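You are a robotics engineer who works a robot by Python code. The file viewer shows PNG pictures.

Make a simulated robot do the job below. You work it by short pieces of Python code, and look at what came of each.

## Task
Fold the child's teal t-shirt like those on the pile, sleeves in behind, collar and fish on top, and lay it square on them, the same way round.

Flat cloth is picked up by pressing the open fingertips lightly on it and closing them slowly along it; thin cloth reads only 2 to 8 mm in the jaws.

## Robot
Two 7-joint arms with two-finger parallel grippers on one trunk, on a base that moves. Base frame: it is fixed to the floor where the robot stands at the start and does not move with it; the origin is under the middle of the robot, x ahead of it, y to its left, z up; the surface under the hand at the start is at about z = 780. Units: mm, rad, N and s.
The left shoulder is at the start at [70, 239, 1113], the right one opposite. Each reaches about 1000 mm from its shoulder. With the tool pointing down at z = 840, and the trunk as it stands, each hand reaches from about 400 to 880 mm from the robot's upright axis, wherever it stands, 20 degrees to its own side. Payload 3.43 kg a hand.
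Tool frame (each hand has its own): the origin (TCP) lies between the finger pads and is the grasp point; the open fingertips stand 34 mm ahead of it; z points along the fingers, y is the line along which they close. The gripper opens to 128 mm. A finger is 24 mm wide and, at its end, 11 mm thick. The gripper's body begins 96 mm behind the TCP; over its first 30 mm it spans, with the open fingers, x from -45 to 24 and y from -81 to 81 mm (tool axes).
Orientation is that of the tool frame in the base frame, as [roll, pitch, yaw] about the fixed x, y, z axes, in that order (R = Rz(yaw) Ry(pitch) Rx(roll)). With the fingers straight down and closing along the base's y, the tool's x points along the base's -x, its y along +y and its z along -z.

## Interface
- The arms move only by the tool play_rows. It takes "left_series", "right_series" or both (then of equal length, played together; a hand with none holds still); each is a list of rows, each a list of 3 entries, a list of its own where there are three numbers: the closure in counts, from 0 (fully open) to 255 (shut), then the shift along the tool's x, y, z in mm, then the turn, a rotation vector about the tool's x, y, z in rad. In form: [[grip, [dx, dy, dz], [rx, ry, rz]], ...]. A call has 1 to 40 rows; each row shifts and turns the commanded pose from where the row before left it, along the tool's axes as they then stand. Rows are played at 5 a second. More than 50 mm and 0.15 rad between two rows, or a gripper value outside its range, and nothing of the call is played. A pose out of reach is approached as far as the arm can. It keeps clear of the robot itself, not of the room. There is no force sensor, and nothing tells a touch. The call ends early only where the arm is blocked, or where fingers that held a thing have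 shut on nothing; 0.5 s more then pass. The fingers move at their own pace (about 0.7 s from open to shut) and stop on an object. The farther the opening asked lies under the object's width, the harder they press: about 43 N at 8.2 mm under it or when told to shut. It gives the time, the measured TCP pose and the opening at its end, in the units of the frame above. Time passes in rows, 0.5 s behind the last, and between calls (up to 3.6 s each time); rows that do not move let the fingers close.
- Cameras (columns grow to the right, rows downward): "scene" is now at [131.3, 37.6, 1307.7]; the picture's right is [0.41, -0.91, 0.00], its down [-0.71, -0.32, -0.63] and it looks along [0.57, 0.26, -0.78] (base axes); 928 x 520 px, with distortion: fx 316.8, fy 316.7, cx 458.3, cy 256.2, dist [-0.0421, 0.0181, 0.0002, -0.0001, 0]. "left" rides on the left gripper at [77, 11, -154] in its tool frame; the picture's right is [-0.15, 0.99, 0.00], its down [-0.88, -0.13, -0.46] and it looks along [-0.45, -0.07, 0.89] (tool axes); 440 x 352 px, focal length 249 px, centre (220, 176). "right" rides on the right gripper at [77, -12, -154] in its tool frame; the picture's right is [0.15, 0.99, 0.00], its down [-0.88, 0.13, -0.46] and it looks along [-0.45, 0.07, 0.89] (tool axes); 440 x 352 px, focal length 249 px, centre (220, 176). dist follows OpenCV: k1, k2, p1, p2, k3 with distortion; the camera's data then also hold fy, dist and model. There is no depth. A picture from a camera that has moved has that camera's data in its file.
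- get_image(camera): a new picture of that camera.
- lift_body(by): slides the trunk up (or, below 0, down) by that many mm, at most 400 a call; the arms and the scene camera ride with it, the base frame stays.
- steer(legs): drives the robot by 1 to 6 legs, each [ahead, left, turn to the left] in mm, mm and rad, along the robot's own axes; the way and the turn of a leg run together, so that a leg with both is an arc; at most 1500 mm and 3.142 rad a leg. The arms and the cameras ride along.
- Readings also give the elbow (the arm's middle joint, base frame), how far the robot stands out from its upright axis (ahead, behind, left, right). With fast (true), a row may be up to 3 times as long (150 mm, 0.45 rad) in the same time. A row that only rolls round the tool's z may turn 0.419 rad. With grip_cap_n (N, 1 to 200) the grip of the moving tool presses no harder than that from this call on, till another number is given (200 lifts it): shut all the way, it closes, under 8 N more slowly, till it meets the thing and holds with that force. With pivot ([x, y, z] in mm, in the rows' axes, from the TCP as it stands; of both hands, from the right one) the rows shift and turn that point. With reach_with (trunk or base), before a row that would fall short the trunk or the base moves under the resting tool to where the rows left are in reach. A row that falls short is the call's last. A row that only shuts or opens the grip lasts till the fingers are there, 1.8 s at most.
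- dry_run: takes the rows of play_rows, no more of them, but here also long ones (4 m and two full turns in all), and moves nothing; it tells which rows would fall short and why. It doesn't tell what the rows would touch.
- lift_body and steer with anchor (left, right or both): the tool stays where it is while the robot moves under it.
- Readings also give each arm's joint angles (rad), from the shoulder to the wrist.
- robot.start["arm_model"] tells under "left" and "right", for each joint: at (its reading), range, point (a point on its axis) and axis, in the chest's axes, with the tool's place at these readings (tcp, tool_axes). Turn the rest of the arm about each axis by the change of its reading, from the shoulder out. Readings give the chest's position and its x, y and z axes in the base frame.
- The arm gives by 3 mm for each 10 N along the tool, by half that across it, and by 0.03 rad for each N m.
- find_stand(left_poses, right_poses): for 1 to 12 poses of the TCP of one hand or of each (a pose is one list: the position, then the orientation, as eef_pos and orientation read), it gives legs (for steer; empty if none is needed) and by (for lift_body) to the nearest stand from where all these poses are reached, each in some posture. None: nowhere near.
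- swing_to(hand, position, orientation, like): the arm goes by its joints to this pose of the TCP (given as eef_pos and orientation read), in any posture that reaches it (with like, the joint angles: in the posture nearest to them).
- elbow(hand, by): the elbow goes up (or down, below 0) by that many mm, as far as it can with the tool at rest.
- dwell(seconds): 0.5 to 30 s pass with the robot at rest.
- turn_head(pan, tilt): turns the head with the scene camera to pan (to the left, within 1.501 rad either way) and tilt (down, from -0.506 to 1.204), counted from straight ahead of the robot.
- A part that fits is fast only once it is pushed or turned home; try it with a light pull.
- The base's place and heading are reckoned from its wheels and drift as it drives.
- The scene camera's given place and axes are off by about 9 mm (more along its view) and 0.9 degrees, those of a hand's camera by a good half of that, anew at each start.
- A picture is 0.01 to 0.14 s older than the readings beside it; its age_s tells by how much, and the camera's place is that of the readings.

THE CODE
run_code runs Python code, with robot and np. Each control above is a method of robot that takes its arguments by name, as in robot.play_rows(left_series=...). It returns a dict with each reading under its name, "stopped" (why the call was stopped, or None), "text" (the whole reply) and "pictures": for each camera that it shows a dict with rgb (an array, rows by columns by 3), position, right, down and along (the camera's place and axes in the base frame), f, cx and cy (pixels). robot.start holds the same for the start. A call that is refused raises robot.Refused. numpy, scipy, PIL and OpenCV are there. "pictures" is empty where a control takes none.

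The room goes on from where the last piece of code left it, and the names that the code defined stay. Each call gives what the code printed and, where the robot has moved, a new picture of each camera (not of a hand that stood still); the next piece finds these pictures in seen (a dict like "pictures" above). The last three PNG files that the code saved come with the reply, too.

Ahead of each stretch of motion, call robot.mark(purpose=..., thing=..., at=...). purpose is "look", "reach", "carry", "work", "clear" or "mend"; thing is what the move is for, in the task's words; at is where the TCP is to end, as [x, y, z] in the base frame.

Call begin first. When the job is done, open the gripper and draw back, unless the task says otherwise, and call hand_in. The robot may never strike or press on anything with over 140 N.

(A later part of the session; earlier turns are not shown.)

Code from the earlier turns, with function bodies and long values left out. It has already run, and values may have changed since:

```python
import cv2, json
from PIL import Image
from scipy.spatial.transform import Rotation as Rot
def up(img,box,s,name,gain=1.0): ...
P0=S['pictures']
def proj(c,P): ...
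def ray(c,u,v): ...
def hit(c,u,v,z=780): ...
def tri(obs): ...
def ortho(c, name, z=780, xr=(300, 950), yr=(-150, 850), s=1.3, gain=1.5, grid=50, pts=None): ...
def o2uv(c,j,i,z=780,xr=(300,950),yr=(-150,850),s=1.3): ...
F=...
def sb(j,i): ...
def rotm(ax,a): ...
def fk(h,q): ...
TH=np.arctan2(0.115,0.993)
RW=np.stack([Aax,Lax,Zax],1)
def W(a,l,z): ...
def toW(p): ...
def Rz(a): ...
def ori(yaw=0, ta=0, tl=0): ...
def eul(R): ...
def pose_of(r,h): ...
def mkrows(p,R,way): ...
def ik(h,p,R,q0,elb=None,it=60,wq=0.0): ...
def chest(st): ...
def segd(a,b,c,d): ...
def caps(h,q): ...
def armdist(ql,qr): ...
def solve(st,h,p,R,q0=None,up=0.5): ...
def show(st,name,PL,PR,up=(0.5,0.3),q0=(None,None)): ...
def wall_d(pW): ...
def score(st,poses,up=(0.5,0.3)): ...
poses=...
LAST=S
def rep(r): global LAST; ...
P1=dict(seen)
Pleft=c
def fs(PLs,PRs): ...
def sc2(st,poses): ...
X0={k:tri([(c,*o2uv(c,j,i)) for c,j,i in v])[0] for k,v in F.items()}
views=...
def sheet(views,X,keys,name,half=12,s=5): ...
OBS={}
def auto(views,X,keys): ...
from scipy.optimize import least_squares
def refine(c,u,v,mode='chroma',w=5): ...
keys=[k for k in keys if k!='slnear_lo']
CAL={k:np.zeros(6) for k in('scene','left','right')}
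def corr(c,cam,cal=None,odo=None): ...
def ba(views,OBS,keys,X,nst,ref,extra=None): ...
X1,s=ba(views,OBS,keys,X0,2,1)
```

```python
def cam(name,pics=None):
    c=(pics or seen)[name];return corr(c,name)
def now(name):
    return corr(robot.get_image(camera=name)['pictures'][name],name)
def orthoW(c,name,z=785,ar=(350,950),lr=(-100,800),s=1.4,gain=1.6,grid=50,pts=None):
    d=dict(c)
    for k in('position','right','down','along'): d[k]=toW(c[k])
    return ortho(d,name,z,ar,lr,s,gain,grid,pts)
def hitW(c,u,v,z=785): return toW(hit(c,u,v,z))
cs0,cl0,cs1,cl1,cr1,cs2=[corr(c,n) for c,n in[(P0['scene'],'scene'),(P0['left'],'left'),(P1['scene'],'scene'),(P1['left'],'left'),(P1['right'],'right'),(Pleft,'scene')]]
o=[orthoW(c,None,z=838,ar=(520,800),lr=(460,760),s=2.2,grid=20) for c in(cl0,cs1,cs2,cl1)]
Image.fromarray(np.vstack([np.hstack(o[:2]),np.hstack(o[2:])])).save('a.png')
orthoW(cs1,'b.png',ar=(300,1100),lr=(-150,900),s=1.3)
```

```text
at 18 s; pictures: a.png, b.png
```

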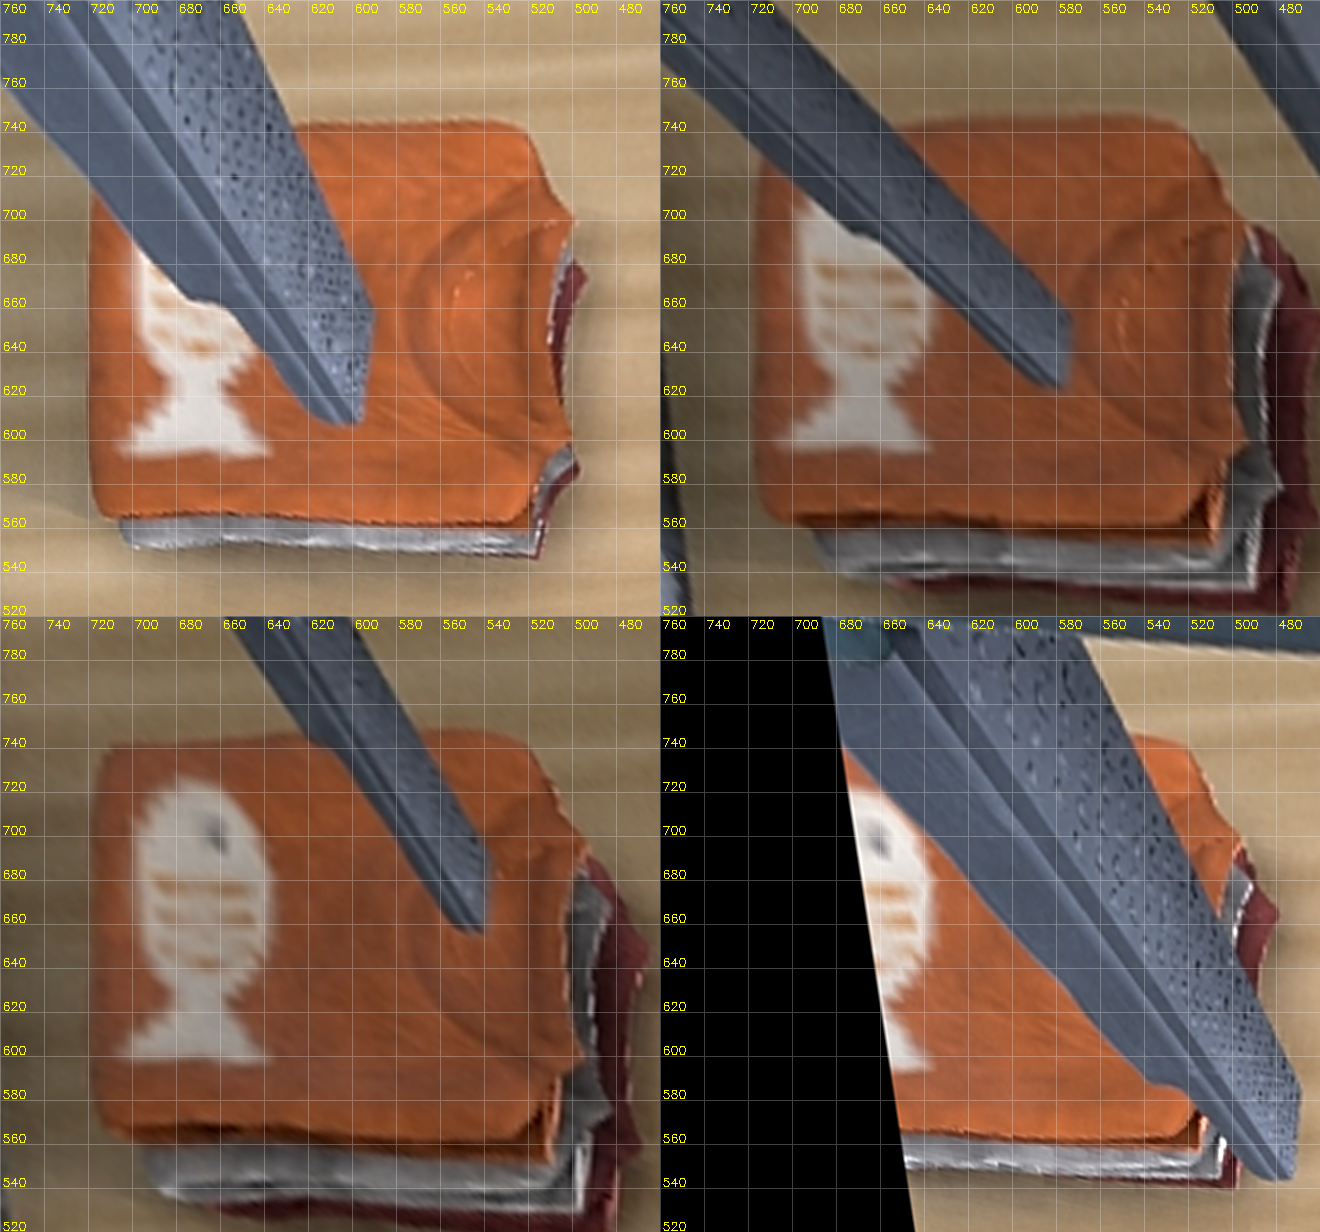

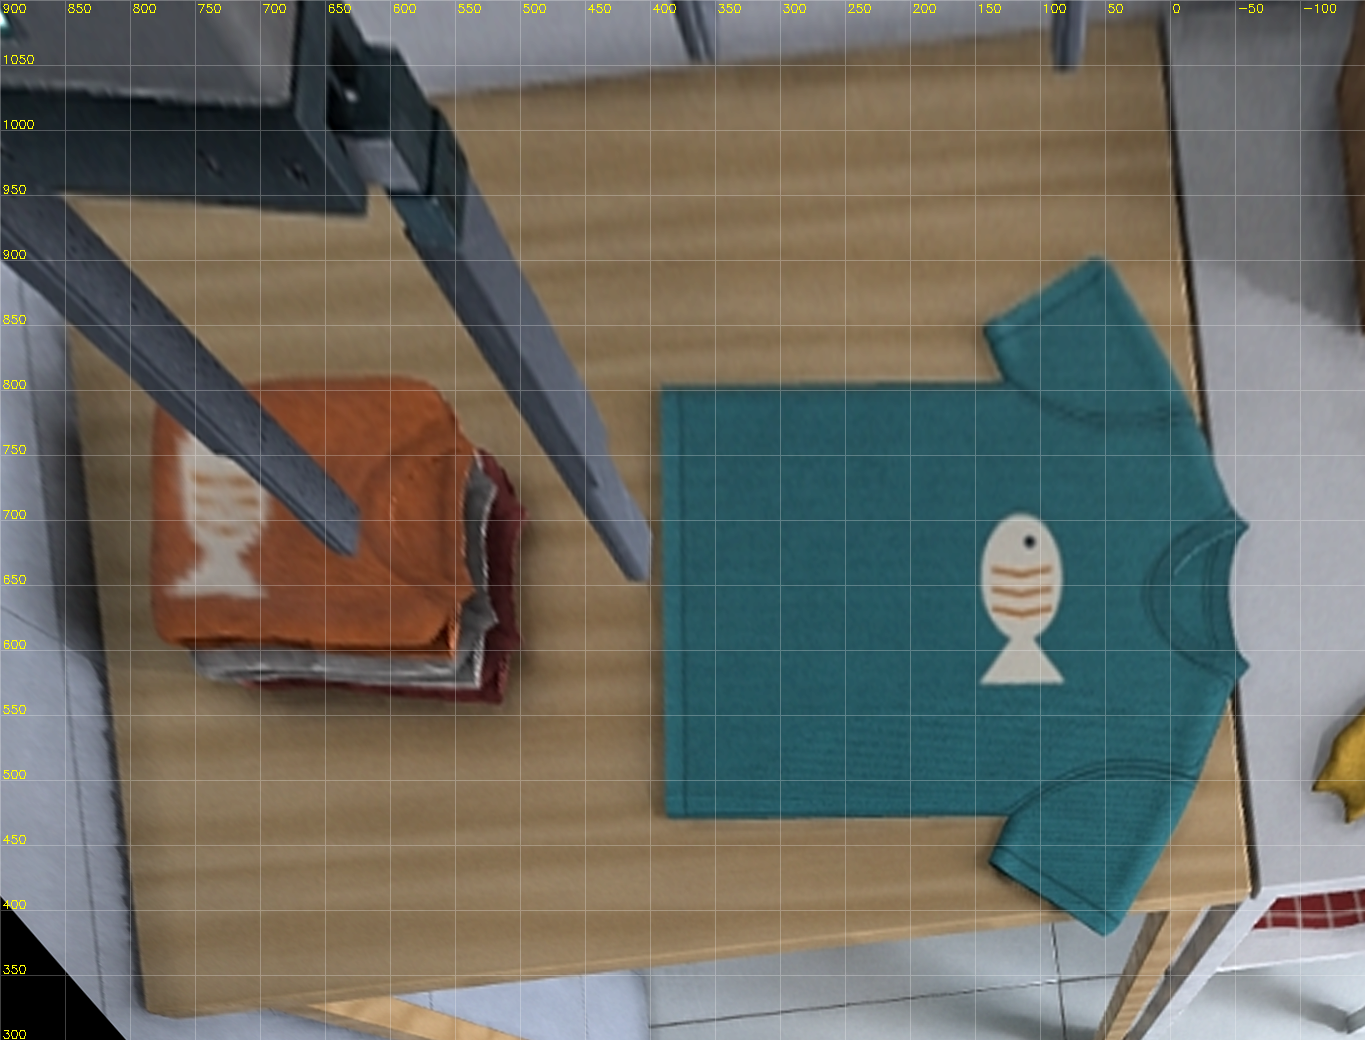

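```python
from scipy.spatial.transform import Slerp
from scipy.interpolate import PchipInterpolator
CMD={};GR={'left':0,'right':0}
def sync():
    for h in('left','right'): CMD[h]=pose_of(LAST,h)
def gcount(w): return float(np.clip((128-w)/128*255,0,255))
def path(h,keys,n,ease=True,ts=None):
    # keys: list of (p_base,R,grip); smooth path from commanded pose through keys, n rows
    ks=[(CMD[h][0],CMD[h][1],GR[h])]+list(keys)
    if ts is None:
        d=np.array([0]+[max(np.linalg.norm(b[0]-a[0]),250*np.linalg.norm(Rot.from_matrix(a[1].T@b[1]).as_rotvec()),1e-3) for a,b in zip(ks,ks[1:])]).cumsum();ts=d/d[-1]
    t=np.arange(1,n+1)/n
    if ease: t=0.45*t+0.55*(0.5-0.5*np.cos(np.pi*t))
    t=np.clip(t,0,1)
    P=W3(PchipInterpolator(ts,np.array([toW(k[0]) for k in ks]))(t));Rs=Slerp(ts,Rot.from_matrix([k[1] for k in ks]))(t).as_matrix();G=np.interp(t,ts,[k[2] for k in ks])
    return list(zip(P,Rs,G))
def W3(P): return np.asarray(P)@RW.T
def K(a,l,z,yaw=0,ta=0,tl=0,g=0): return (W(a,l,z),ori(yaw,ta,tl),g)
def play(L=None,R=None,dry=False,**kw):
    ser={}
    for h,w in(('left',L),('right',R)):
        if w: ser[h+'_series']=mkrows(*CMD[h],w)
    for k,v in ser.items():
        m=max(np.linalg.norm(x[1]) for x in v);a=max(np.linalg.norm(x[2]) for x in v)
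        if dry or m>50 or a>0.15: print(k,'max step',round(m,1),round(a,3))
    if dry:
        r=robot.dry_run(**ser);print(r['text']);return r
    r=robot.play_rows(**ser,**kw)
    for h,w in(('left',L),('right',R)):
        if w: CMD[h]=(w[-1][0],w[-1][1]);GR[h]=w[-1][2]
    rep(r)
    if r['stopped']: print(r['text']);sync()
    for h in('left','right'): print(h,'meas-cmd',toW(np.array(r[h+'_eef_pos'])-CMD[h][0]).round(1),'rot',Rot.from_matrix(pose_of(r,h)[1]@CMD[h][1].T).as_rotvec().round(3))
    return r
def basepose(): 
    x,y,th=LAST['robot x, y, heading'];return np.array([x,y,0.]),th
def leg_to(a0,l0,hd):
    p,th=basepose();dth=TH+np.radians(hd)-th;d=Rz(-th-dth/2)@(W(a0,l0,0)-p)
    k=1 if abs(dth)<1e-6 else (dth/2)/np.sin(dth/2);return [d[0]*k,d[1]*k,dth]
def before(key,a0,l0,hd):
    p,th=basepose();Rq=Rz(th-TH-np.radians(hd));return (p+Rq@(key[0]-W(a0,l0,0)),Rq@key[1],key[2])
sync()
st1=(78,195,7)
kL=before(K(488,368,915,g=gcount(70)),*st1);kR=before(K(786,370,915,g=gcount(70)),*st1)
print(toW(kL[0]),toW(kR[0]),leg_to(*st1))
L=path('left',[kL],10);R_=path('right',[kR],10)
r=play(L,R_,dry=True)
```

```text
[477.86959627 230.9103128  915.        ] [773.01199712 189.6918313  915.        ] [np.float64(34.61772881543821), np.float64(74.2767539792752), np.float64(0.14547009411264414)]
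left_series max step 22.3 0.008
right_series max step 29.3 0.015
every row is in reach
at 18 s; pictures: scene
```

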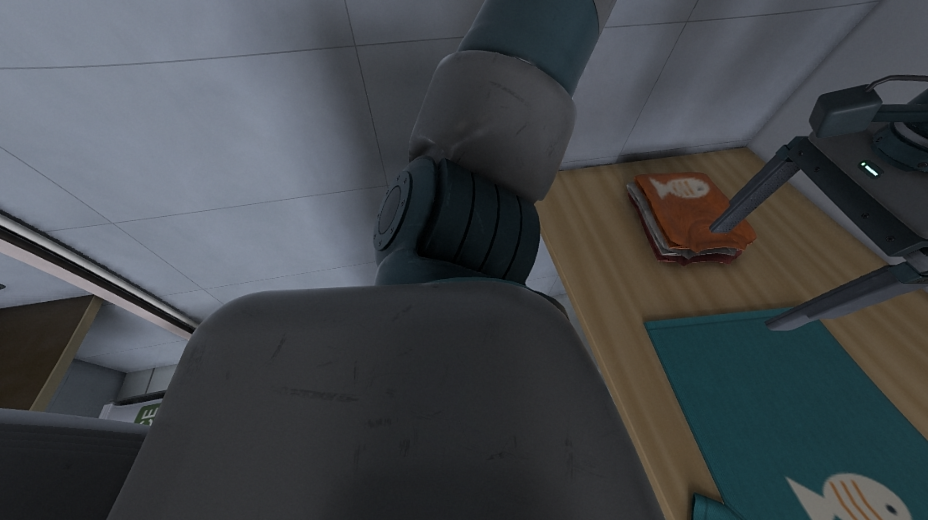

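```python
def flipkeys(ac=630,hw=149):
    ks=[]
    for s,a1 in((-1,488),(1,786)):
        a=ac+s*hw
        ks.append([K(a1,368,915),K(a1,368,814),K((a1+a)/2,385,1000,0,0,5),K(a,440,1260,0,15,30),K(a,340,1150,0,10,25),K(a,230,1030,0,0,15),K(a,130,930,0,0,5),K(a,35,822)])
    return ks
for st in [(78,195,7),(90,200,10),(100,210,6),(90,170,12),(110,190,10)]:
    kl,kr=flipkeys()
    print(st);r=robot.dry_run(left_series=mkrows(*CMD['left'],[before(k,*st) for k in kl]),right_series=mkrows(*CMD['right'],[before(k,*st) for k in kr]));print(r['text'])
```

```text
(78, 195, 7)
every row is in reach
(90, 200, 10)
every row is in reach
(100, 210, 6)
every row is in reach
(90, 170, 12)
every row is in reach
(110, 190, 10)
every row is in reach
at 18 s; pictures: scene
```

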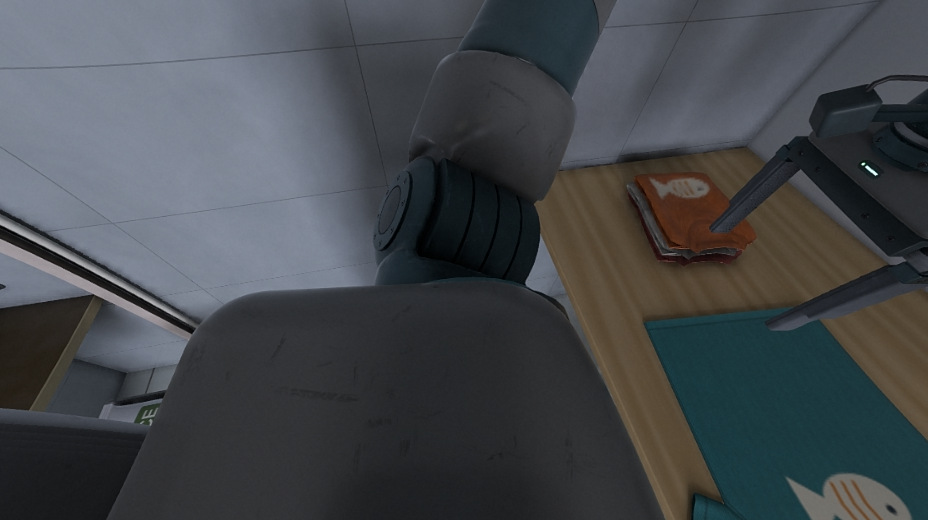

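```python
robot.mark(purpose='reach',thing='hem corners of the teal t-shirt',at=W(488,368,814).tolist())
r=robot.turn_head(pan=0.0,tilt=0.9)
r=play(L,R_)
p,th=basepose();el=W(*st1[:2],0)+Rz(TH+np.radians(st1[2])-th)@(np.array(r['left_elbow'])-p)
print('elbow after drive',toW(el),wall_d(toW(el)))
if wall_d(toW(el))>190:
    r=robot.steer(legs=[[float(x) for x in leg_to(*st1)]]);rep(r);sync()
```

```text
stopped None t 22.9
left W [478.6 231.8 915. ] w 70.0 q [ 2.18  0.49 -2.17  2.32  1.81 -1.02  1.48] elb [ 458.  525. 1322.] wall 315
right W [772.6 189.  916.3] w 70.0 q [ 1.68 -0.11 -1.68  0.81 -1.41  1.56 -2.11] elb [ 530.  -52. 1156.] wall 900
base [33.1, 123.8, 0.092] chest [36.1, 125.4, 1112.8] [780.0, 300.0, 500.0, 300.0]
left meas-cmd [0.8 0.9 0. ] rot [-0.004  0.002  0.004]
right meas-cmd [-0.4 -0.7  1.3] rot [-0.002  0.002  0.004]
elbow after drive [ 426.15342832  655.91305075 1322.        ] 180.57382636833438
at 23 s; pictures: scene, right, left
```

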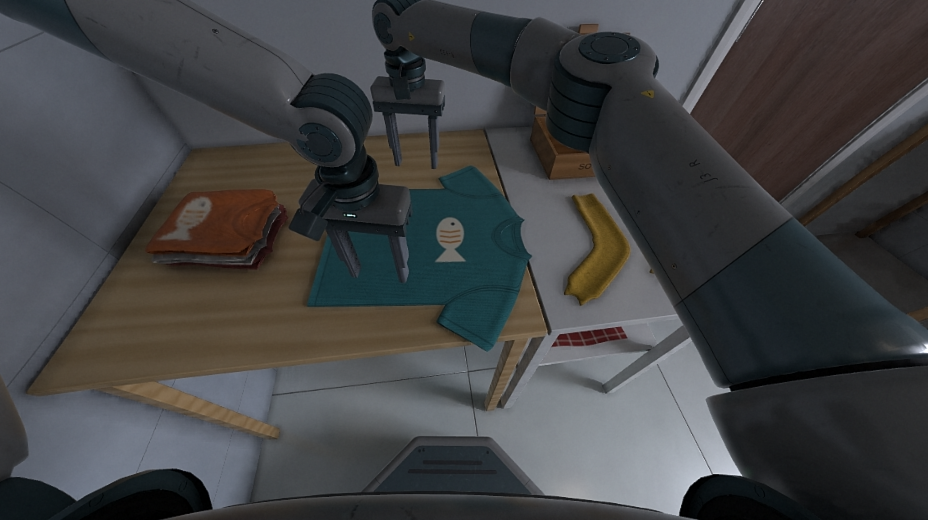

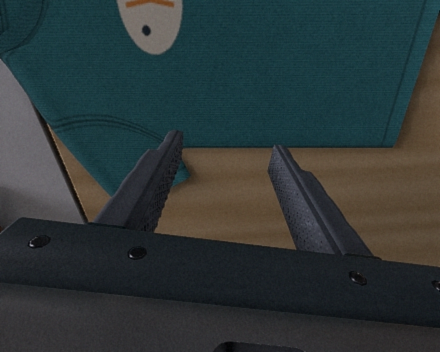

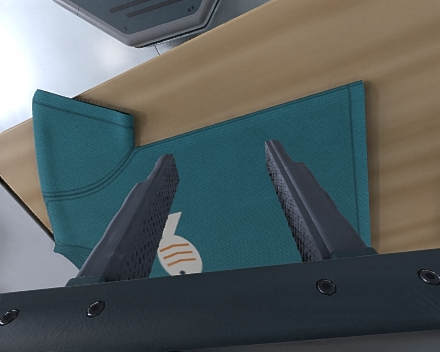

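```python
P2=dict(seen)
st1=(98,168,9)
kl,kr=flipkeys()
r=robot.dry_run(left_series=mkrows(*CMD['left'],[before(k,*st1) for k in kl]),right_series=mkrows(*CMD['right'],[before(k,*st1) for k in kr]));print(r['text'])
p,th=basepose();el=W(*st1[:2],0)+Rz(TH+np.radians(st1[2])-th)@(np.array(LAST['left_elbow'])-p)
print('elbow after drive',toW(el),wall_d(toW(el)),leg_to(*st1))
if 'every row' in r['text']:
    r=robot.steer(legs=[[float(x) for x in leg_to(*st1)]]);rep(r);sync()
```

```text
every row is in reach
elbow after drive [ 429.85570916  640.78265439 1322.        ] 196.11147361456005 [np.float64(54.100977333223675), np.float64(45.381396955717214), np.float64(0.18037667915253072)]
stopped stopped in leg 1: the robot was blocked (the scanner: something stands in the base's way); the commanded pose is now the measured one t 25.6
left W [481.  239.  914.9] w 70.0 q [ 2.18  0.49 -2.17  2.32  1.81 -1.02  1.48] elb [ 457.  531. 1322.] wall 309
right W [774.9 199.1 916.3] w 70.0 q [ 1.68 -0.11 -1.68  0.81 -1.41  1.56 -2.11] elb [ 536.  -46. 1156.] wall 895
base [33.9, 124.4, 0.095] chest [39.4, 128.3, 1112.8] [780.0, 300.0, 500.0, 300.0]
at 26 s; pictures: scene, right, left
```

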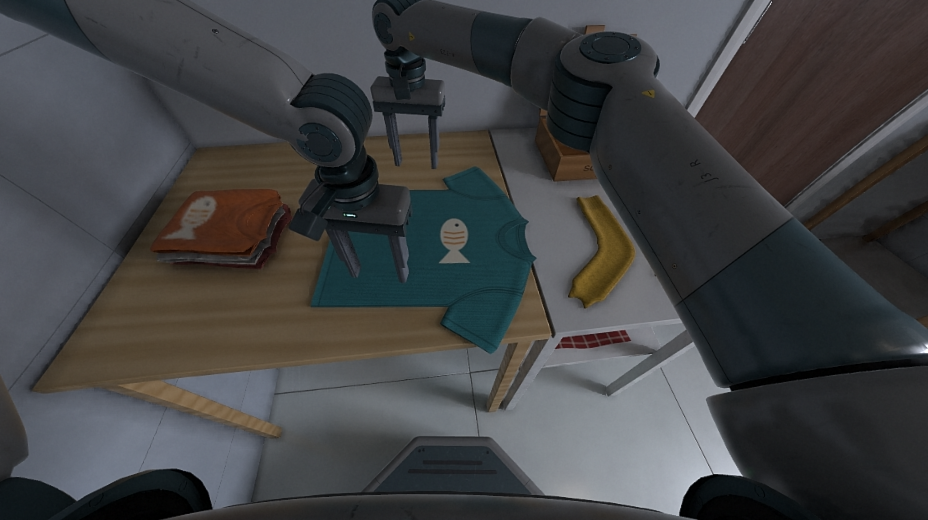

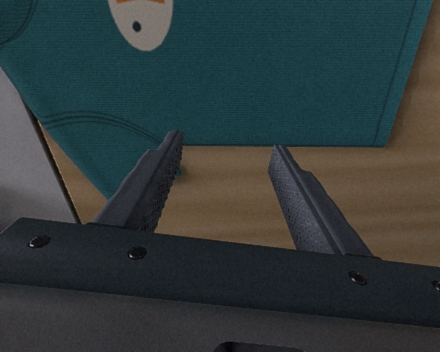

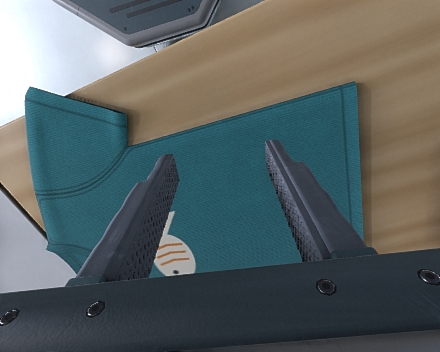

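```python
r=robot.steer(legs=[[-6,105,0.0]]);rep(r);sync()
```

```text
stopped stopped in leg 1: the robot was blocked (the scanner: something stands in the base's way); the commanded pose is now the measured one t 27.3
left W [481.  239.  914.9] w 70.0 q [ 2.18  0.49 -2.17  2.32  1.81 -1.02  1.48] elb [ 457.  531. 1322.] wall 309
right W [774.9 199.1 916.3] w 70.0 q [ 1.68 -0.11 -1.68  0.81 -1.41  1.56 -2.11] elb [ 536.  -46. 1156.] wall 895
base [33.9, 124.4, 0.095] chest [39.3, 128.3, 1112.8] [780.0, 300.0, 500.0, 300.0]
at 27 s; pictures: scene
```

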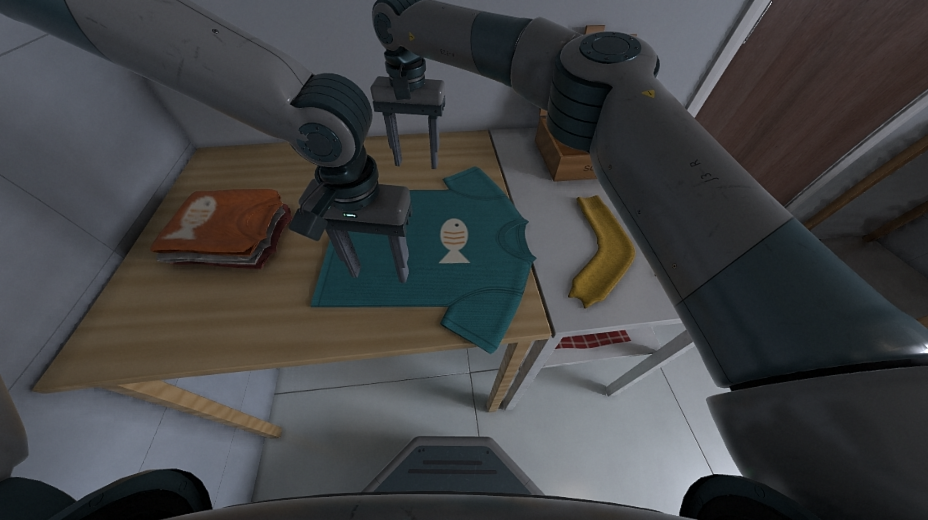

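```python
k=K(395,400,950,0,-33,0,g=gcount(70))
L=path('left',[k],9)
r=play(L,None,dry=True)
if 'every row' in r['text']:
    robot.mark(purpose='look',thing='what blocks the base on the left',at=k[0].tolist())
    r=play(L,None)
    c=now('left');Plook=c
    up(c['rgb'],(0,0,440,352),2.5,'a.png',1.3)
    orthoW(c,'b.png',z=0,ar=(-700,500),lr=(-200,900),s=0.8,grid=100,gain=1.2)
```

```text
left_series max step 27.1 0.086
every row is in reach
stopped None t 29.7
left W [395.  400.  949.9] w 70.0 q [ 2.12  0.95 -2.15  2.24  2.27 -1.53  1.11] elb [ 369.  689. 1239.] wall 141
right W [774.9 198.9 916.4] w 70.0 q [ 1.68 -0.11 -1.68  0.82 -1.41  1.55 -2.11] elb [ 536.  -47. 1156.] wall 896
base [33.9, 124.4, 0.095] chest [39.0, 129.0, 1113.0] [780.0, 300.0, 660.0, 300.0]
left meas-cmd [ 0.   0.  -0.1] rot [-0.003 -0.     0.003]
right meas-cmd [-0.  -0.2  0.1] rot [0. 0. 0.]
at 30 s; pictures: scene, left, a.png, b.png
```

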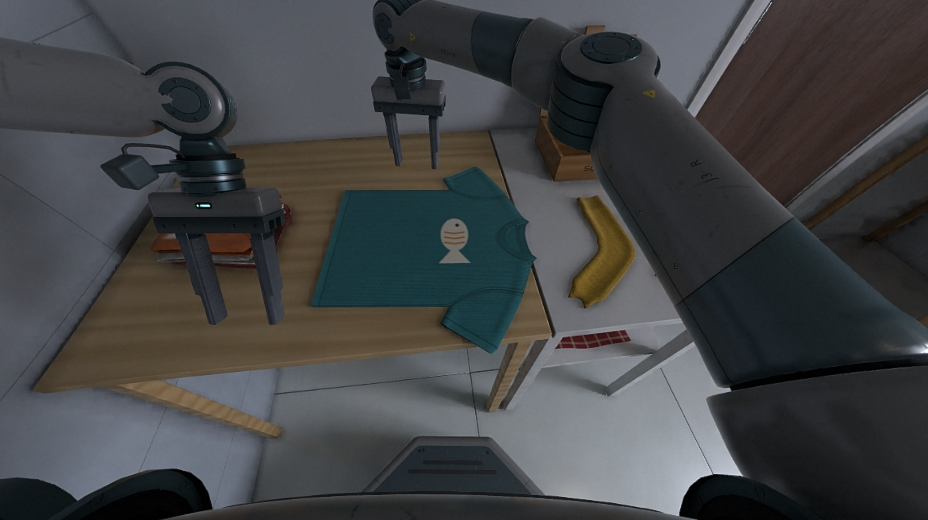

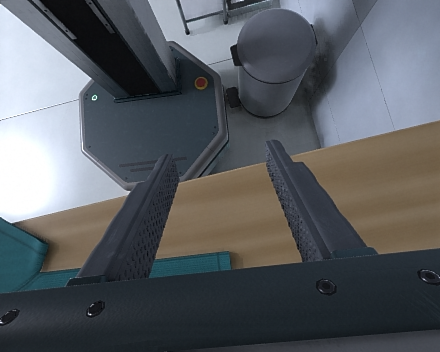

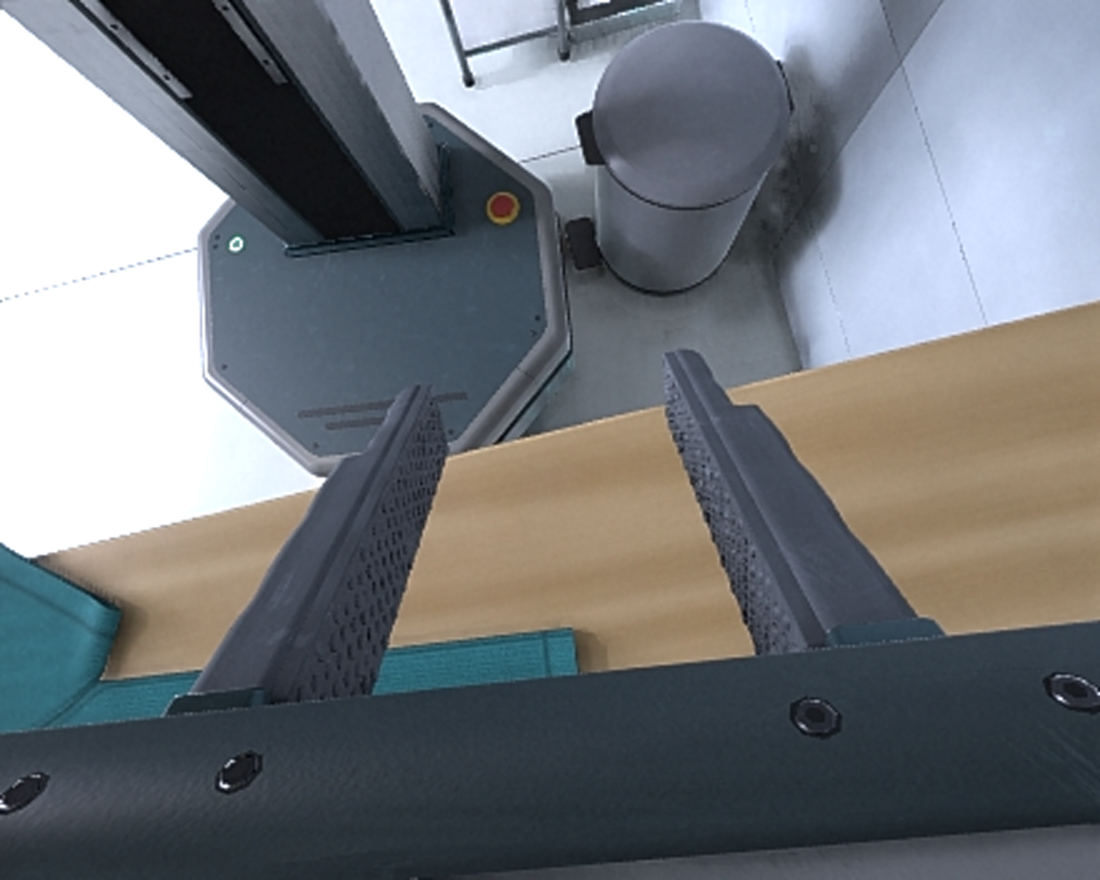

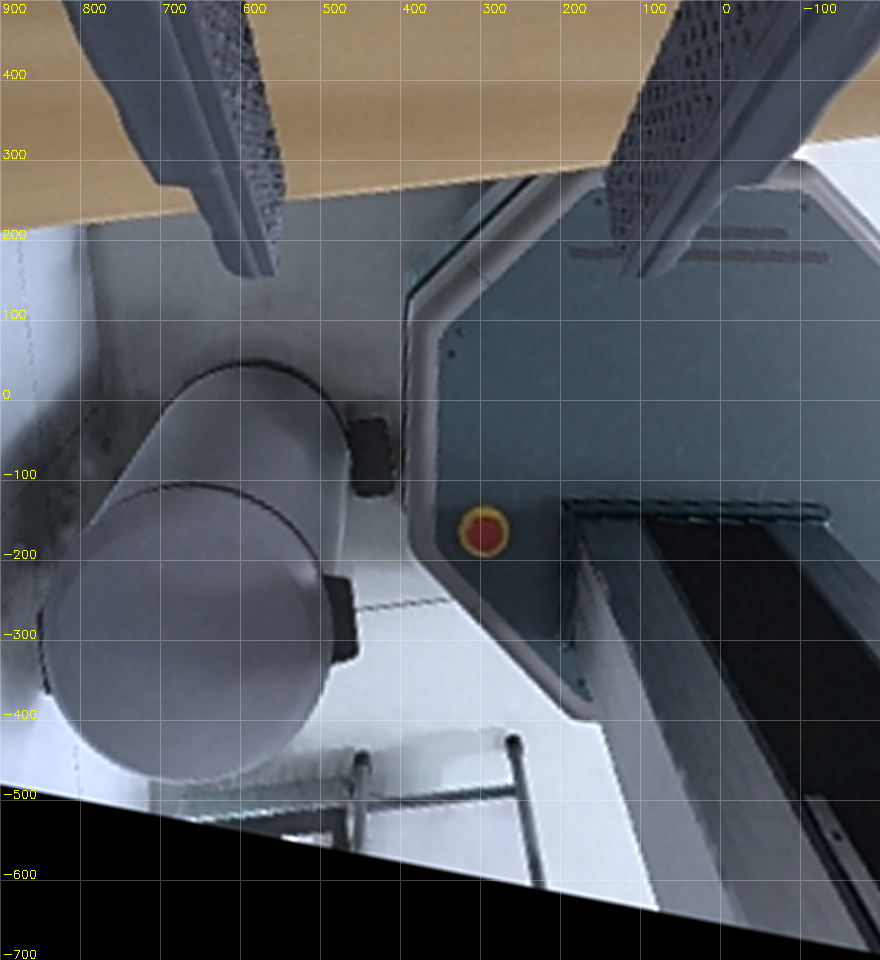

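```python
OCT=np.array([[285,110],[110,285],[-110,285],[-285,110],[-285,-110],[-110,-285],[110,-285],[285,-110]],float)
def polyd(P,pt):
    best=1e9;ins=True
    for i in range(len(P)):
        a,b=P[i],P[(i+1)%len(P)];d=b-a;t=np.clip((pt-a)@d/(d@d),0,1);best=min(best,np.linalg.norm(a+t*d-pt))
        if d[0]*(pt-a)[1]-d[1]*(pt-a)[0]<0: ins=False
    return -best if ins else best
def baseclear(a0,l0,hd):
    P=OCT@Rz(np.radians(hd))[:2,:2].T+[a0,l0]
    return dict(pedal=round(min(polyd(P,np.array(x,float)) for x in[(-20,417),(-70,414),(-120,412)])),bin=round(polyd(P,np.array([-80,590.]))-135),leg=round(min(polyd(P,np.array(x,float)) for x in[(455,8),(455,-28),(462,-75)])),rack=round(polyd(P,np.array([-420,258.]))))
p,th=basepose();print(toW(p),np.degrees(th-TH),baseclear(*toW(p)[:2],np.degrees(th-TH)))
kl,kr=flipkeys()
for st in [(105,115,10),(105,115,15),(120,120,12),(120,120,17),(135,130,12),(135,130,16)]:
    r=robot.dry_run(left_series=mkrows(*CMD['left'],[before(k,*st) for k in kl]),right_series=mkrows(*CMD['right'],[before(k,*st) for k in kr]));print(st,baseclear(*st),r['text'],sc2((*st,0),poses))
```

```text
[ 47.98612213 119.6741496    0.        ] -1.1629350994861452 {'pedal': 11, 'bin': 50, 'leg': 124, 'rack': 187}
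(105, 115, 10) {'pedal': 34, 'bin': 80, 'leg': 69, 'rack': 240} every row is in reach [(0.0, 0.07, 143.0, 232.0), (0.0, 0.09, 127.0, 209.0), (0.0, 0.38, 148.0, 393.0), (0.0, 0.13, 118.0, 561.0)]
(105, 115, 15) {'pedal': 39, 'bin': 87, 'leg': 77, 'rack': 247} every row is in reach [(0.0, 0.11, 148.0, 238.0), (0.0, 0.12, 127.0, 215.0), (0.0, 0.44, 148.0, 394.0), (0.0, 0.06, 111.0, 550.0)]
(120, 120, 12) {'pedal': 35, 'bin': 81, 'leg': 63, 'rack': 255} every row is in reach [(0.0, 0.09, 148.0, 234.0), (0.0, 0.1, 127.0, 207.0), (0.0, 0.38, 148.0, 395.0), (0.0, 0.08, 111.0, 560.0)]
(120, 120, 17) {'pedal': 40, 'bin': 88, 'leg': 69, 'rack': 262} every row is in reach [(0.0, 0.13, 148.0, 239.0), (0.0, 0.12, 127.0, 213.0), (0.0, 0.43, 148.0, 396.0), (0.0, 0.02, 100.0, 550.0)]
(135, 130, 12) {'pedal': 28, 'bin': 75, 'leg': 56, 'rack': 266} every row is in reach [(0.0, 0.08, 148.0, 235.0), (0.0, 0.09, 127.0, 203.0), (0.0, 0.35, 148.0, 397.0), (0.0, 0.06, 101.0, 563.0)]
(135, 130, 16) {'pedal': 34, 'bin': 81, 'leg': 60, 'rack': 270} every row is in reach [(0.0, 0.13, 148.0, 238.0), (0.0, 0.11, 127.0, 207.0), (0.0, 0.4, 148.0, 396.0), (0.0, 0.01, 93.0, 554.0)]
at 30 s; pictures: scene
```

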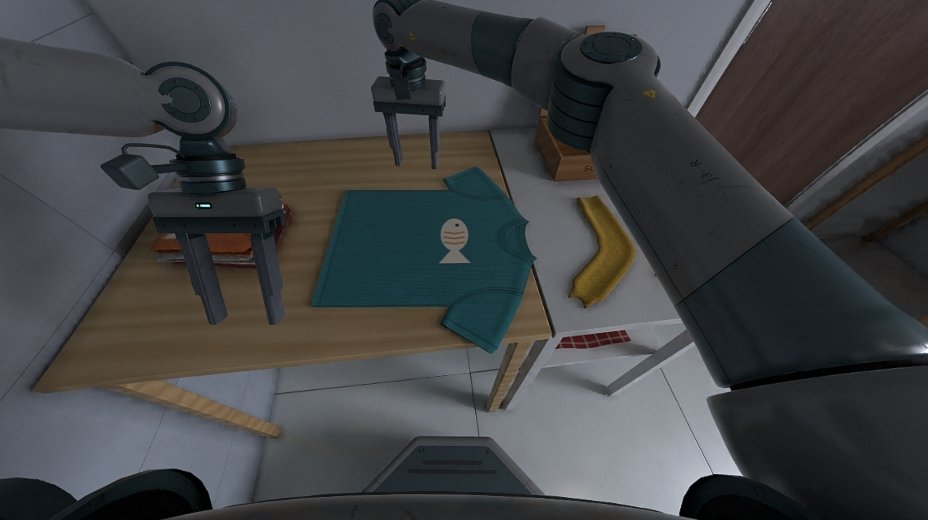

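```python
st1=(110,112,13)
robot.mark(purpose='reach',thing='hem corners of the teal t-shirt',at=W(488,368,814).tolist())
kL=before(K(488,368,905,g=gcount(70)),*st1);kR=before(K(786,370,905,g=gcount(70)),*st1)
r=play(path('left',[kL],9),path('right',[kR],9))
p,th=basepose();el=W(*st1[:2],0)+Rz(TH+np.radians(st1[2])-th)@(np.array(LAST['left_elbow'])-p)
print('elbow after drive',toW(el),wall_d(toW(el)),leg_to(*st1))
if wall_d(toW(el))>150 and not r['stopped']:
    r=robot.steer(legs=[[float(x) for x in leg_to(*st1)]]);rep(r);sync()
```

```text
stopped None t 31.9
left W [477.  274.9 905.1] w 70.0 q [ 2.06  0.64 -2.06  2.36  1.73 -1.18  1.36] elb [ 454.  587. 1269.] wall 253
right W [767. 204. 905.] w 70.0 q [ 1.67 -0.1  -1.69  0.86 -1.41  1.54 -1.96] elb [ 537.  -49. 1151.] wall 898
base [33.9, 124.4, 0.095] chest [39.3, 128.3, 1113.3] [770.0, 300.0, 550.0, 300.0]
left meas-cmd [-0.1 -0.6  0.1] rot [-0.     0.003 -0.001]
right meas-cmd [ 0.4 -0.4  0. ] rot [-0.004  0.     0.002]
elbow after drive [ 388.91859371  664.07570865 1269.        ] 168.31533665958318 [np.float64(61.04730436456179), np.float64(-14.063536177108988), np.float64(0.2471898492323039)]
stopped None t 33.2
left W [486.  367.  906.1] w 70.0 q [ 2.06  0.64 -2.06  2.36  1.72 -1.18  1.37] elb [ 387.  665. 1269.] wall 167
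right W [784.9 369.3 906.5] w 70.0 q [ 1.67 -0.1  -1.69  0.86 -1.41  1.54 -1.96] elb [ 625.   69. 1152.] wall 790
base [97.8, 127.5, 0.347] chest [99.3, 128.4, 1113.3] [770.0, 300.0, 550.0, 300.0]
at 33 s; pictures: scene, right, left
```

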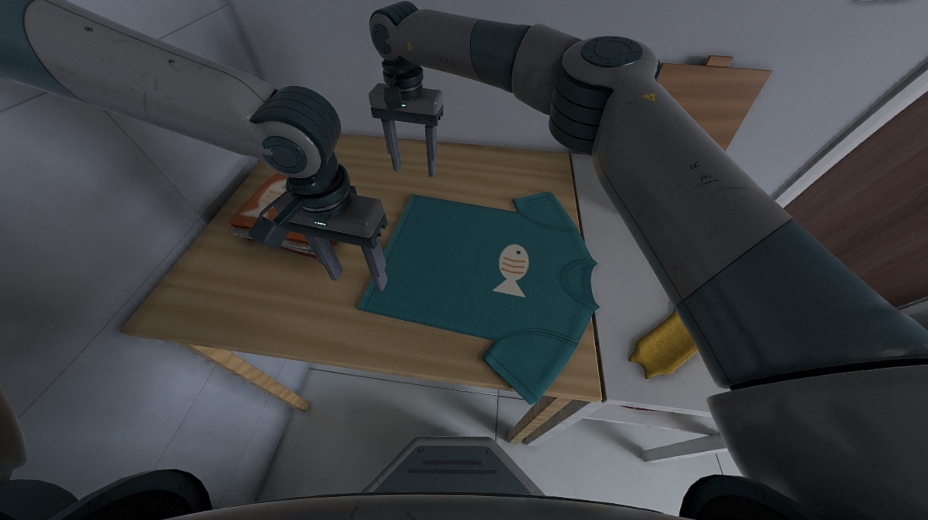

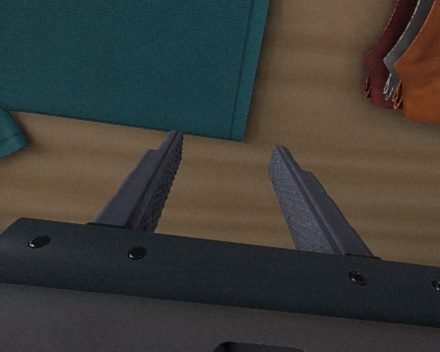

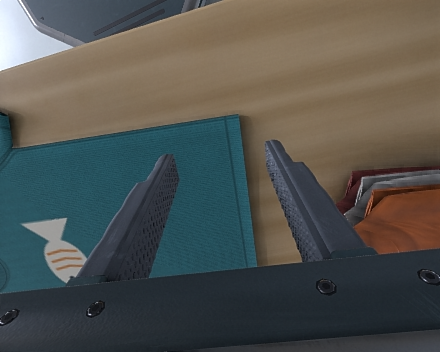

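```python
P3=dict(seen)
nv={'s3':('scene',P3['scene'],2),'l3':('left',P3['left'],2),'r3':('right',P3['right'],2),'l2':('left',P2['left'],1),'r2':('right',P2['right'],1),'lk':('left',Plook and robot.start['pictures']['left'],0)}
nv.pop('lk')
vis={'s3':keys,'l3':['hemnear','tailL','tailR','pitnear'],'r3':['hemfar'],'l2':['hemnear','pitnear'],'r2':['hemfar','eye']}
for vn,ks in vis.items():
    camn,c,_=nv[vn];cc=corr(c,camn)
    for k in ks:
        u,v=proj(cc,X1[k])
        if k=='eye':
            keep=dict(OBS);auto({vn:(camn,cc,0)},X1,['eye'])
        else: OBS[(vn,k)]=refine(c,u,v,'r' if k.startswith(('tail','col')) else 'chroma',6)
        print(vn,k,np.round(np.array(OBS[(vn,k)])-[u,v],1),end='; ')
views.update(nv)
X1,s=ba(views,OBS,keys,X1,3,2)
for k in keys: print(k,toW(X1[k]).round(1))
print([(k,(s.fun[2*i:2*i+2]*.5).round(1)) for i,k in enumerate([k for k in OBS if k[1] in keys]) if np.abs(s.fun[2*i:2*i+2]).max()>2])
def tipsW(h,r=None,zz=34):
    r=r or LAST;p,R=pose_of(r,h);w=r[h+'_gripper_width']/2
    return [p+R@np.array([x,s*w,zz]) for s in(-1,1) for x in(-12,12)]
ims=[]
for h in('left','right'):
    c=cam(h);im=cv2.resize(np.clip(c['rgb'][100:220,130:330]*2.0,0,255).astype(np.uint8),None,fx=6,fy=6,interpolation=cv2.INTER_CUBIC)
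    for t in tipsW(h):
        u,v=proj(c,t);cv2.circle(im,(int((u-130+.5)*6),int((v-100+.5)*6)),3,(255,0,0),-1)
    ims.append(im)
Image.fromarray(np.vstack(ims)).save('a.png')
up(P3['scene']['rgb'],(290,200,420,320),8,'b.png',2)
```

```text
s3 tailL [ 0.2 -0.1]; s3 tailR [ 0.2 -0.1]; s3 eye [ 0.2 -0. ]; s3 hemfar [-0.  -0.1]; s3 hemnear [0.3 0.1]; s3 colfar [-0.  -0.3]; s3 colnear [-0.1  0.3]; s3 slfar_lo [-0.1  0.1]; s3 pitfar [-0.   0.1]; s3 pitnear [-0.1 -0. ]; l3 hemnear [ 1.2 -0.3]; l3 tailL [0.8 0.5]; l3 tailR [1.  0.6]; l3 pitnear [0.4 0.3]; r3 hemfar [0.1 0.8]; l2 hemnear [ 1.4 -0.6]; l2 pitnear [ 0.8 -0.2]; r2 hemfar [-0.5  0.6]; r2 eye [ 0.4 -3.1]; rms 0.5438758703291163 {'scene': array([ -0.8 ,   0.24,  -0.8 ,   5.67,  -4.06, -13.72]), 'left': array([ 0.06,  0.04, -0.14, -1.03, -3.04,  3.1 ]), 'right': array([-0.12, -0.23, -0.18, -3.84,  4.35,  2.01])} [ 0.9     0.2513 -0.0007  0.556  -0.0465  0.0005 -0.     -0.      0.    ]
tailL [574.7 147.3 785.5]
tailR [575.3  81.5 785.6]
eye [680.9 109.2 787.6]
hemfar [802.1 390.9 785.5]
hemnear [472.5 387.8 784.4]
colfar [696.1 -58.9 784.3]
colnear [588.1 -59.6 786.1]
slfar_lo [843.2 144.1 788.6]
pitfar [807.4 128.  784.7]
pitnear [472.9 125.3 783.6]
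[]
at 33 s; pictures: a.png, b.png
```

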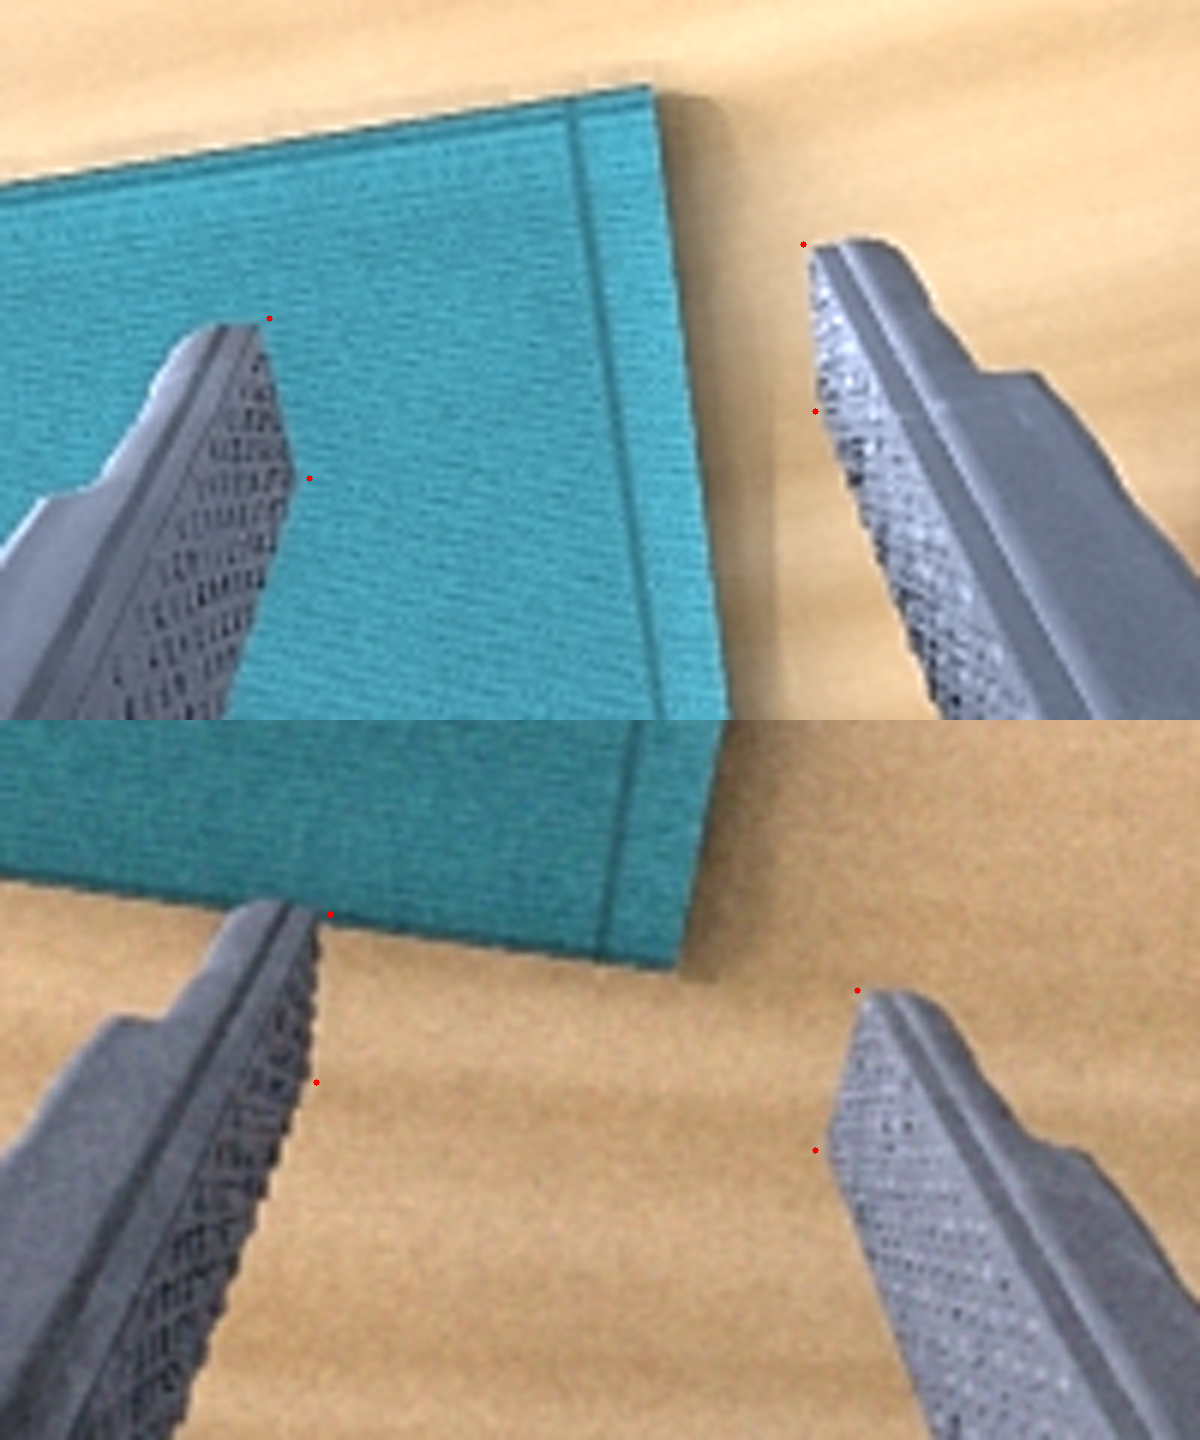

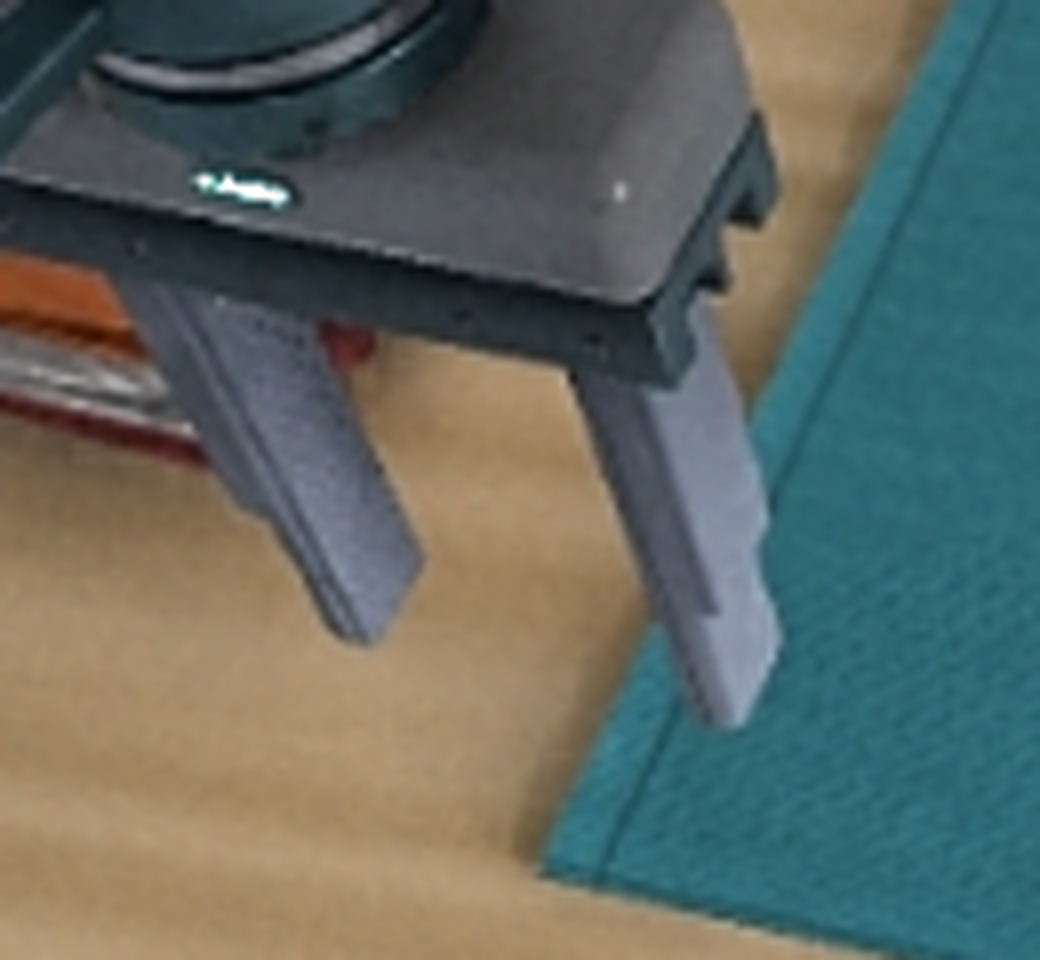

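```python
g=gcount(62)
r=play(path('left',[K(487,366,814.5,g=g)],8),path('right',[K(788,369,814.5,g=g)],8))
```

```text
stopped None t 35.2
left W [488.1 366.6 815.8] w 62.4 q [ 1.87  0.6  -2.15  2.34  1.47 -1.1   1.46] elb [ 421.  659. 1208.] wall 177
right W [788.7 368.9 816.1] w 62.4 q [ 1.55 -0.12 -1.74  0.83 -1.48  1.43 -1.97] elb [ 625.   73. 1099.] wall 786
base [98.1, 127.5, 0.347] chest [99.7, 128.8, 1114.4] [770.0, 300.0, 540.0, 300.0]
left meas-cmd [1.1 0.6 1.3] rot [-0.004  0.003  0.   ]
right meas-cmd [ 0.7 -0.1  1.6] rot [-0.004 -0.     0.003]
at 35 s; pictures: scene, right, left
```

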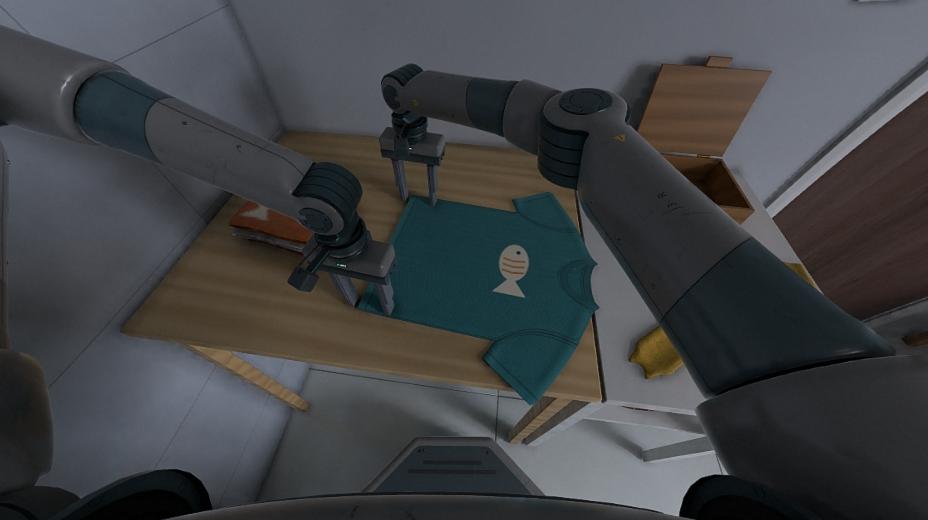

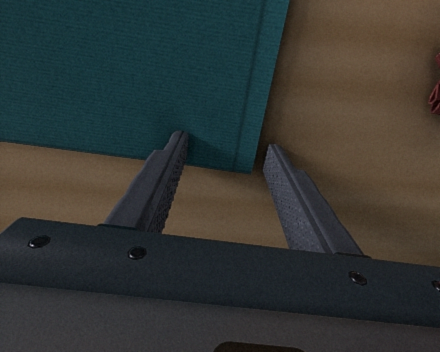

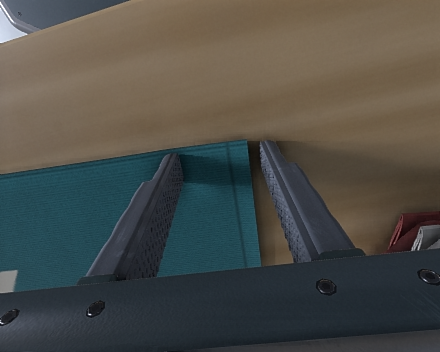

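```python
r=play([K(487,366,812.5,g=g)],[K(788,369,812.5,g=g)])
def zoomhands(name='a.png',box=(120,90,340,240),s=4,gain=1.8,hs=('left','right')):
    ims=[]
    for h in hs:
        c=robot.get_image(camera=h)['pictures'][h];x0,y0,x1,y1=box
        ims.append(cv2.resize(np.clip(c['rgb'][y0:y1,x0:x1]*(gain*(1.3 if h=='right' else 0.9)),0,255).astype(np.uint8),None,fx=s,fy=s,interpolation=cv2.INTER_CUBIC))
    Image.fromarray(np.vstack(ims)).save(name)
zoomhands()
```

```text
stopped None t 35.7
left W [487.9 366.6 815.5] w 62.0 q [ 1.87  0.6  -2.15  2.34  1.46 -1.1   1.46] elb [ 420.  660. 1207.] wall 176
right W [788.8 369.2 815.8] w 62.7 q [ 1.54 -0.12 -1.74  0.82 -1.48  1.44 -1.98] elb [ 624.   76. 1098.] wall 783
base [98.1, 127.5, 0.347] chest [99.1, 128.5, 1114.4] [770.0, 300.0, 540.0, 300.0]
left meas-cmd [0.9 0.6 3. ] rot [-0.007  0.001  0.   ]
right meas-cmd [0.8 0.2 3.3] rot [-0.007 -0.001  0.001]
at 36 s; pictures: scene, a.png
```

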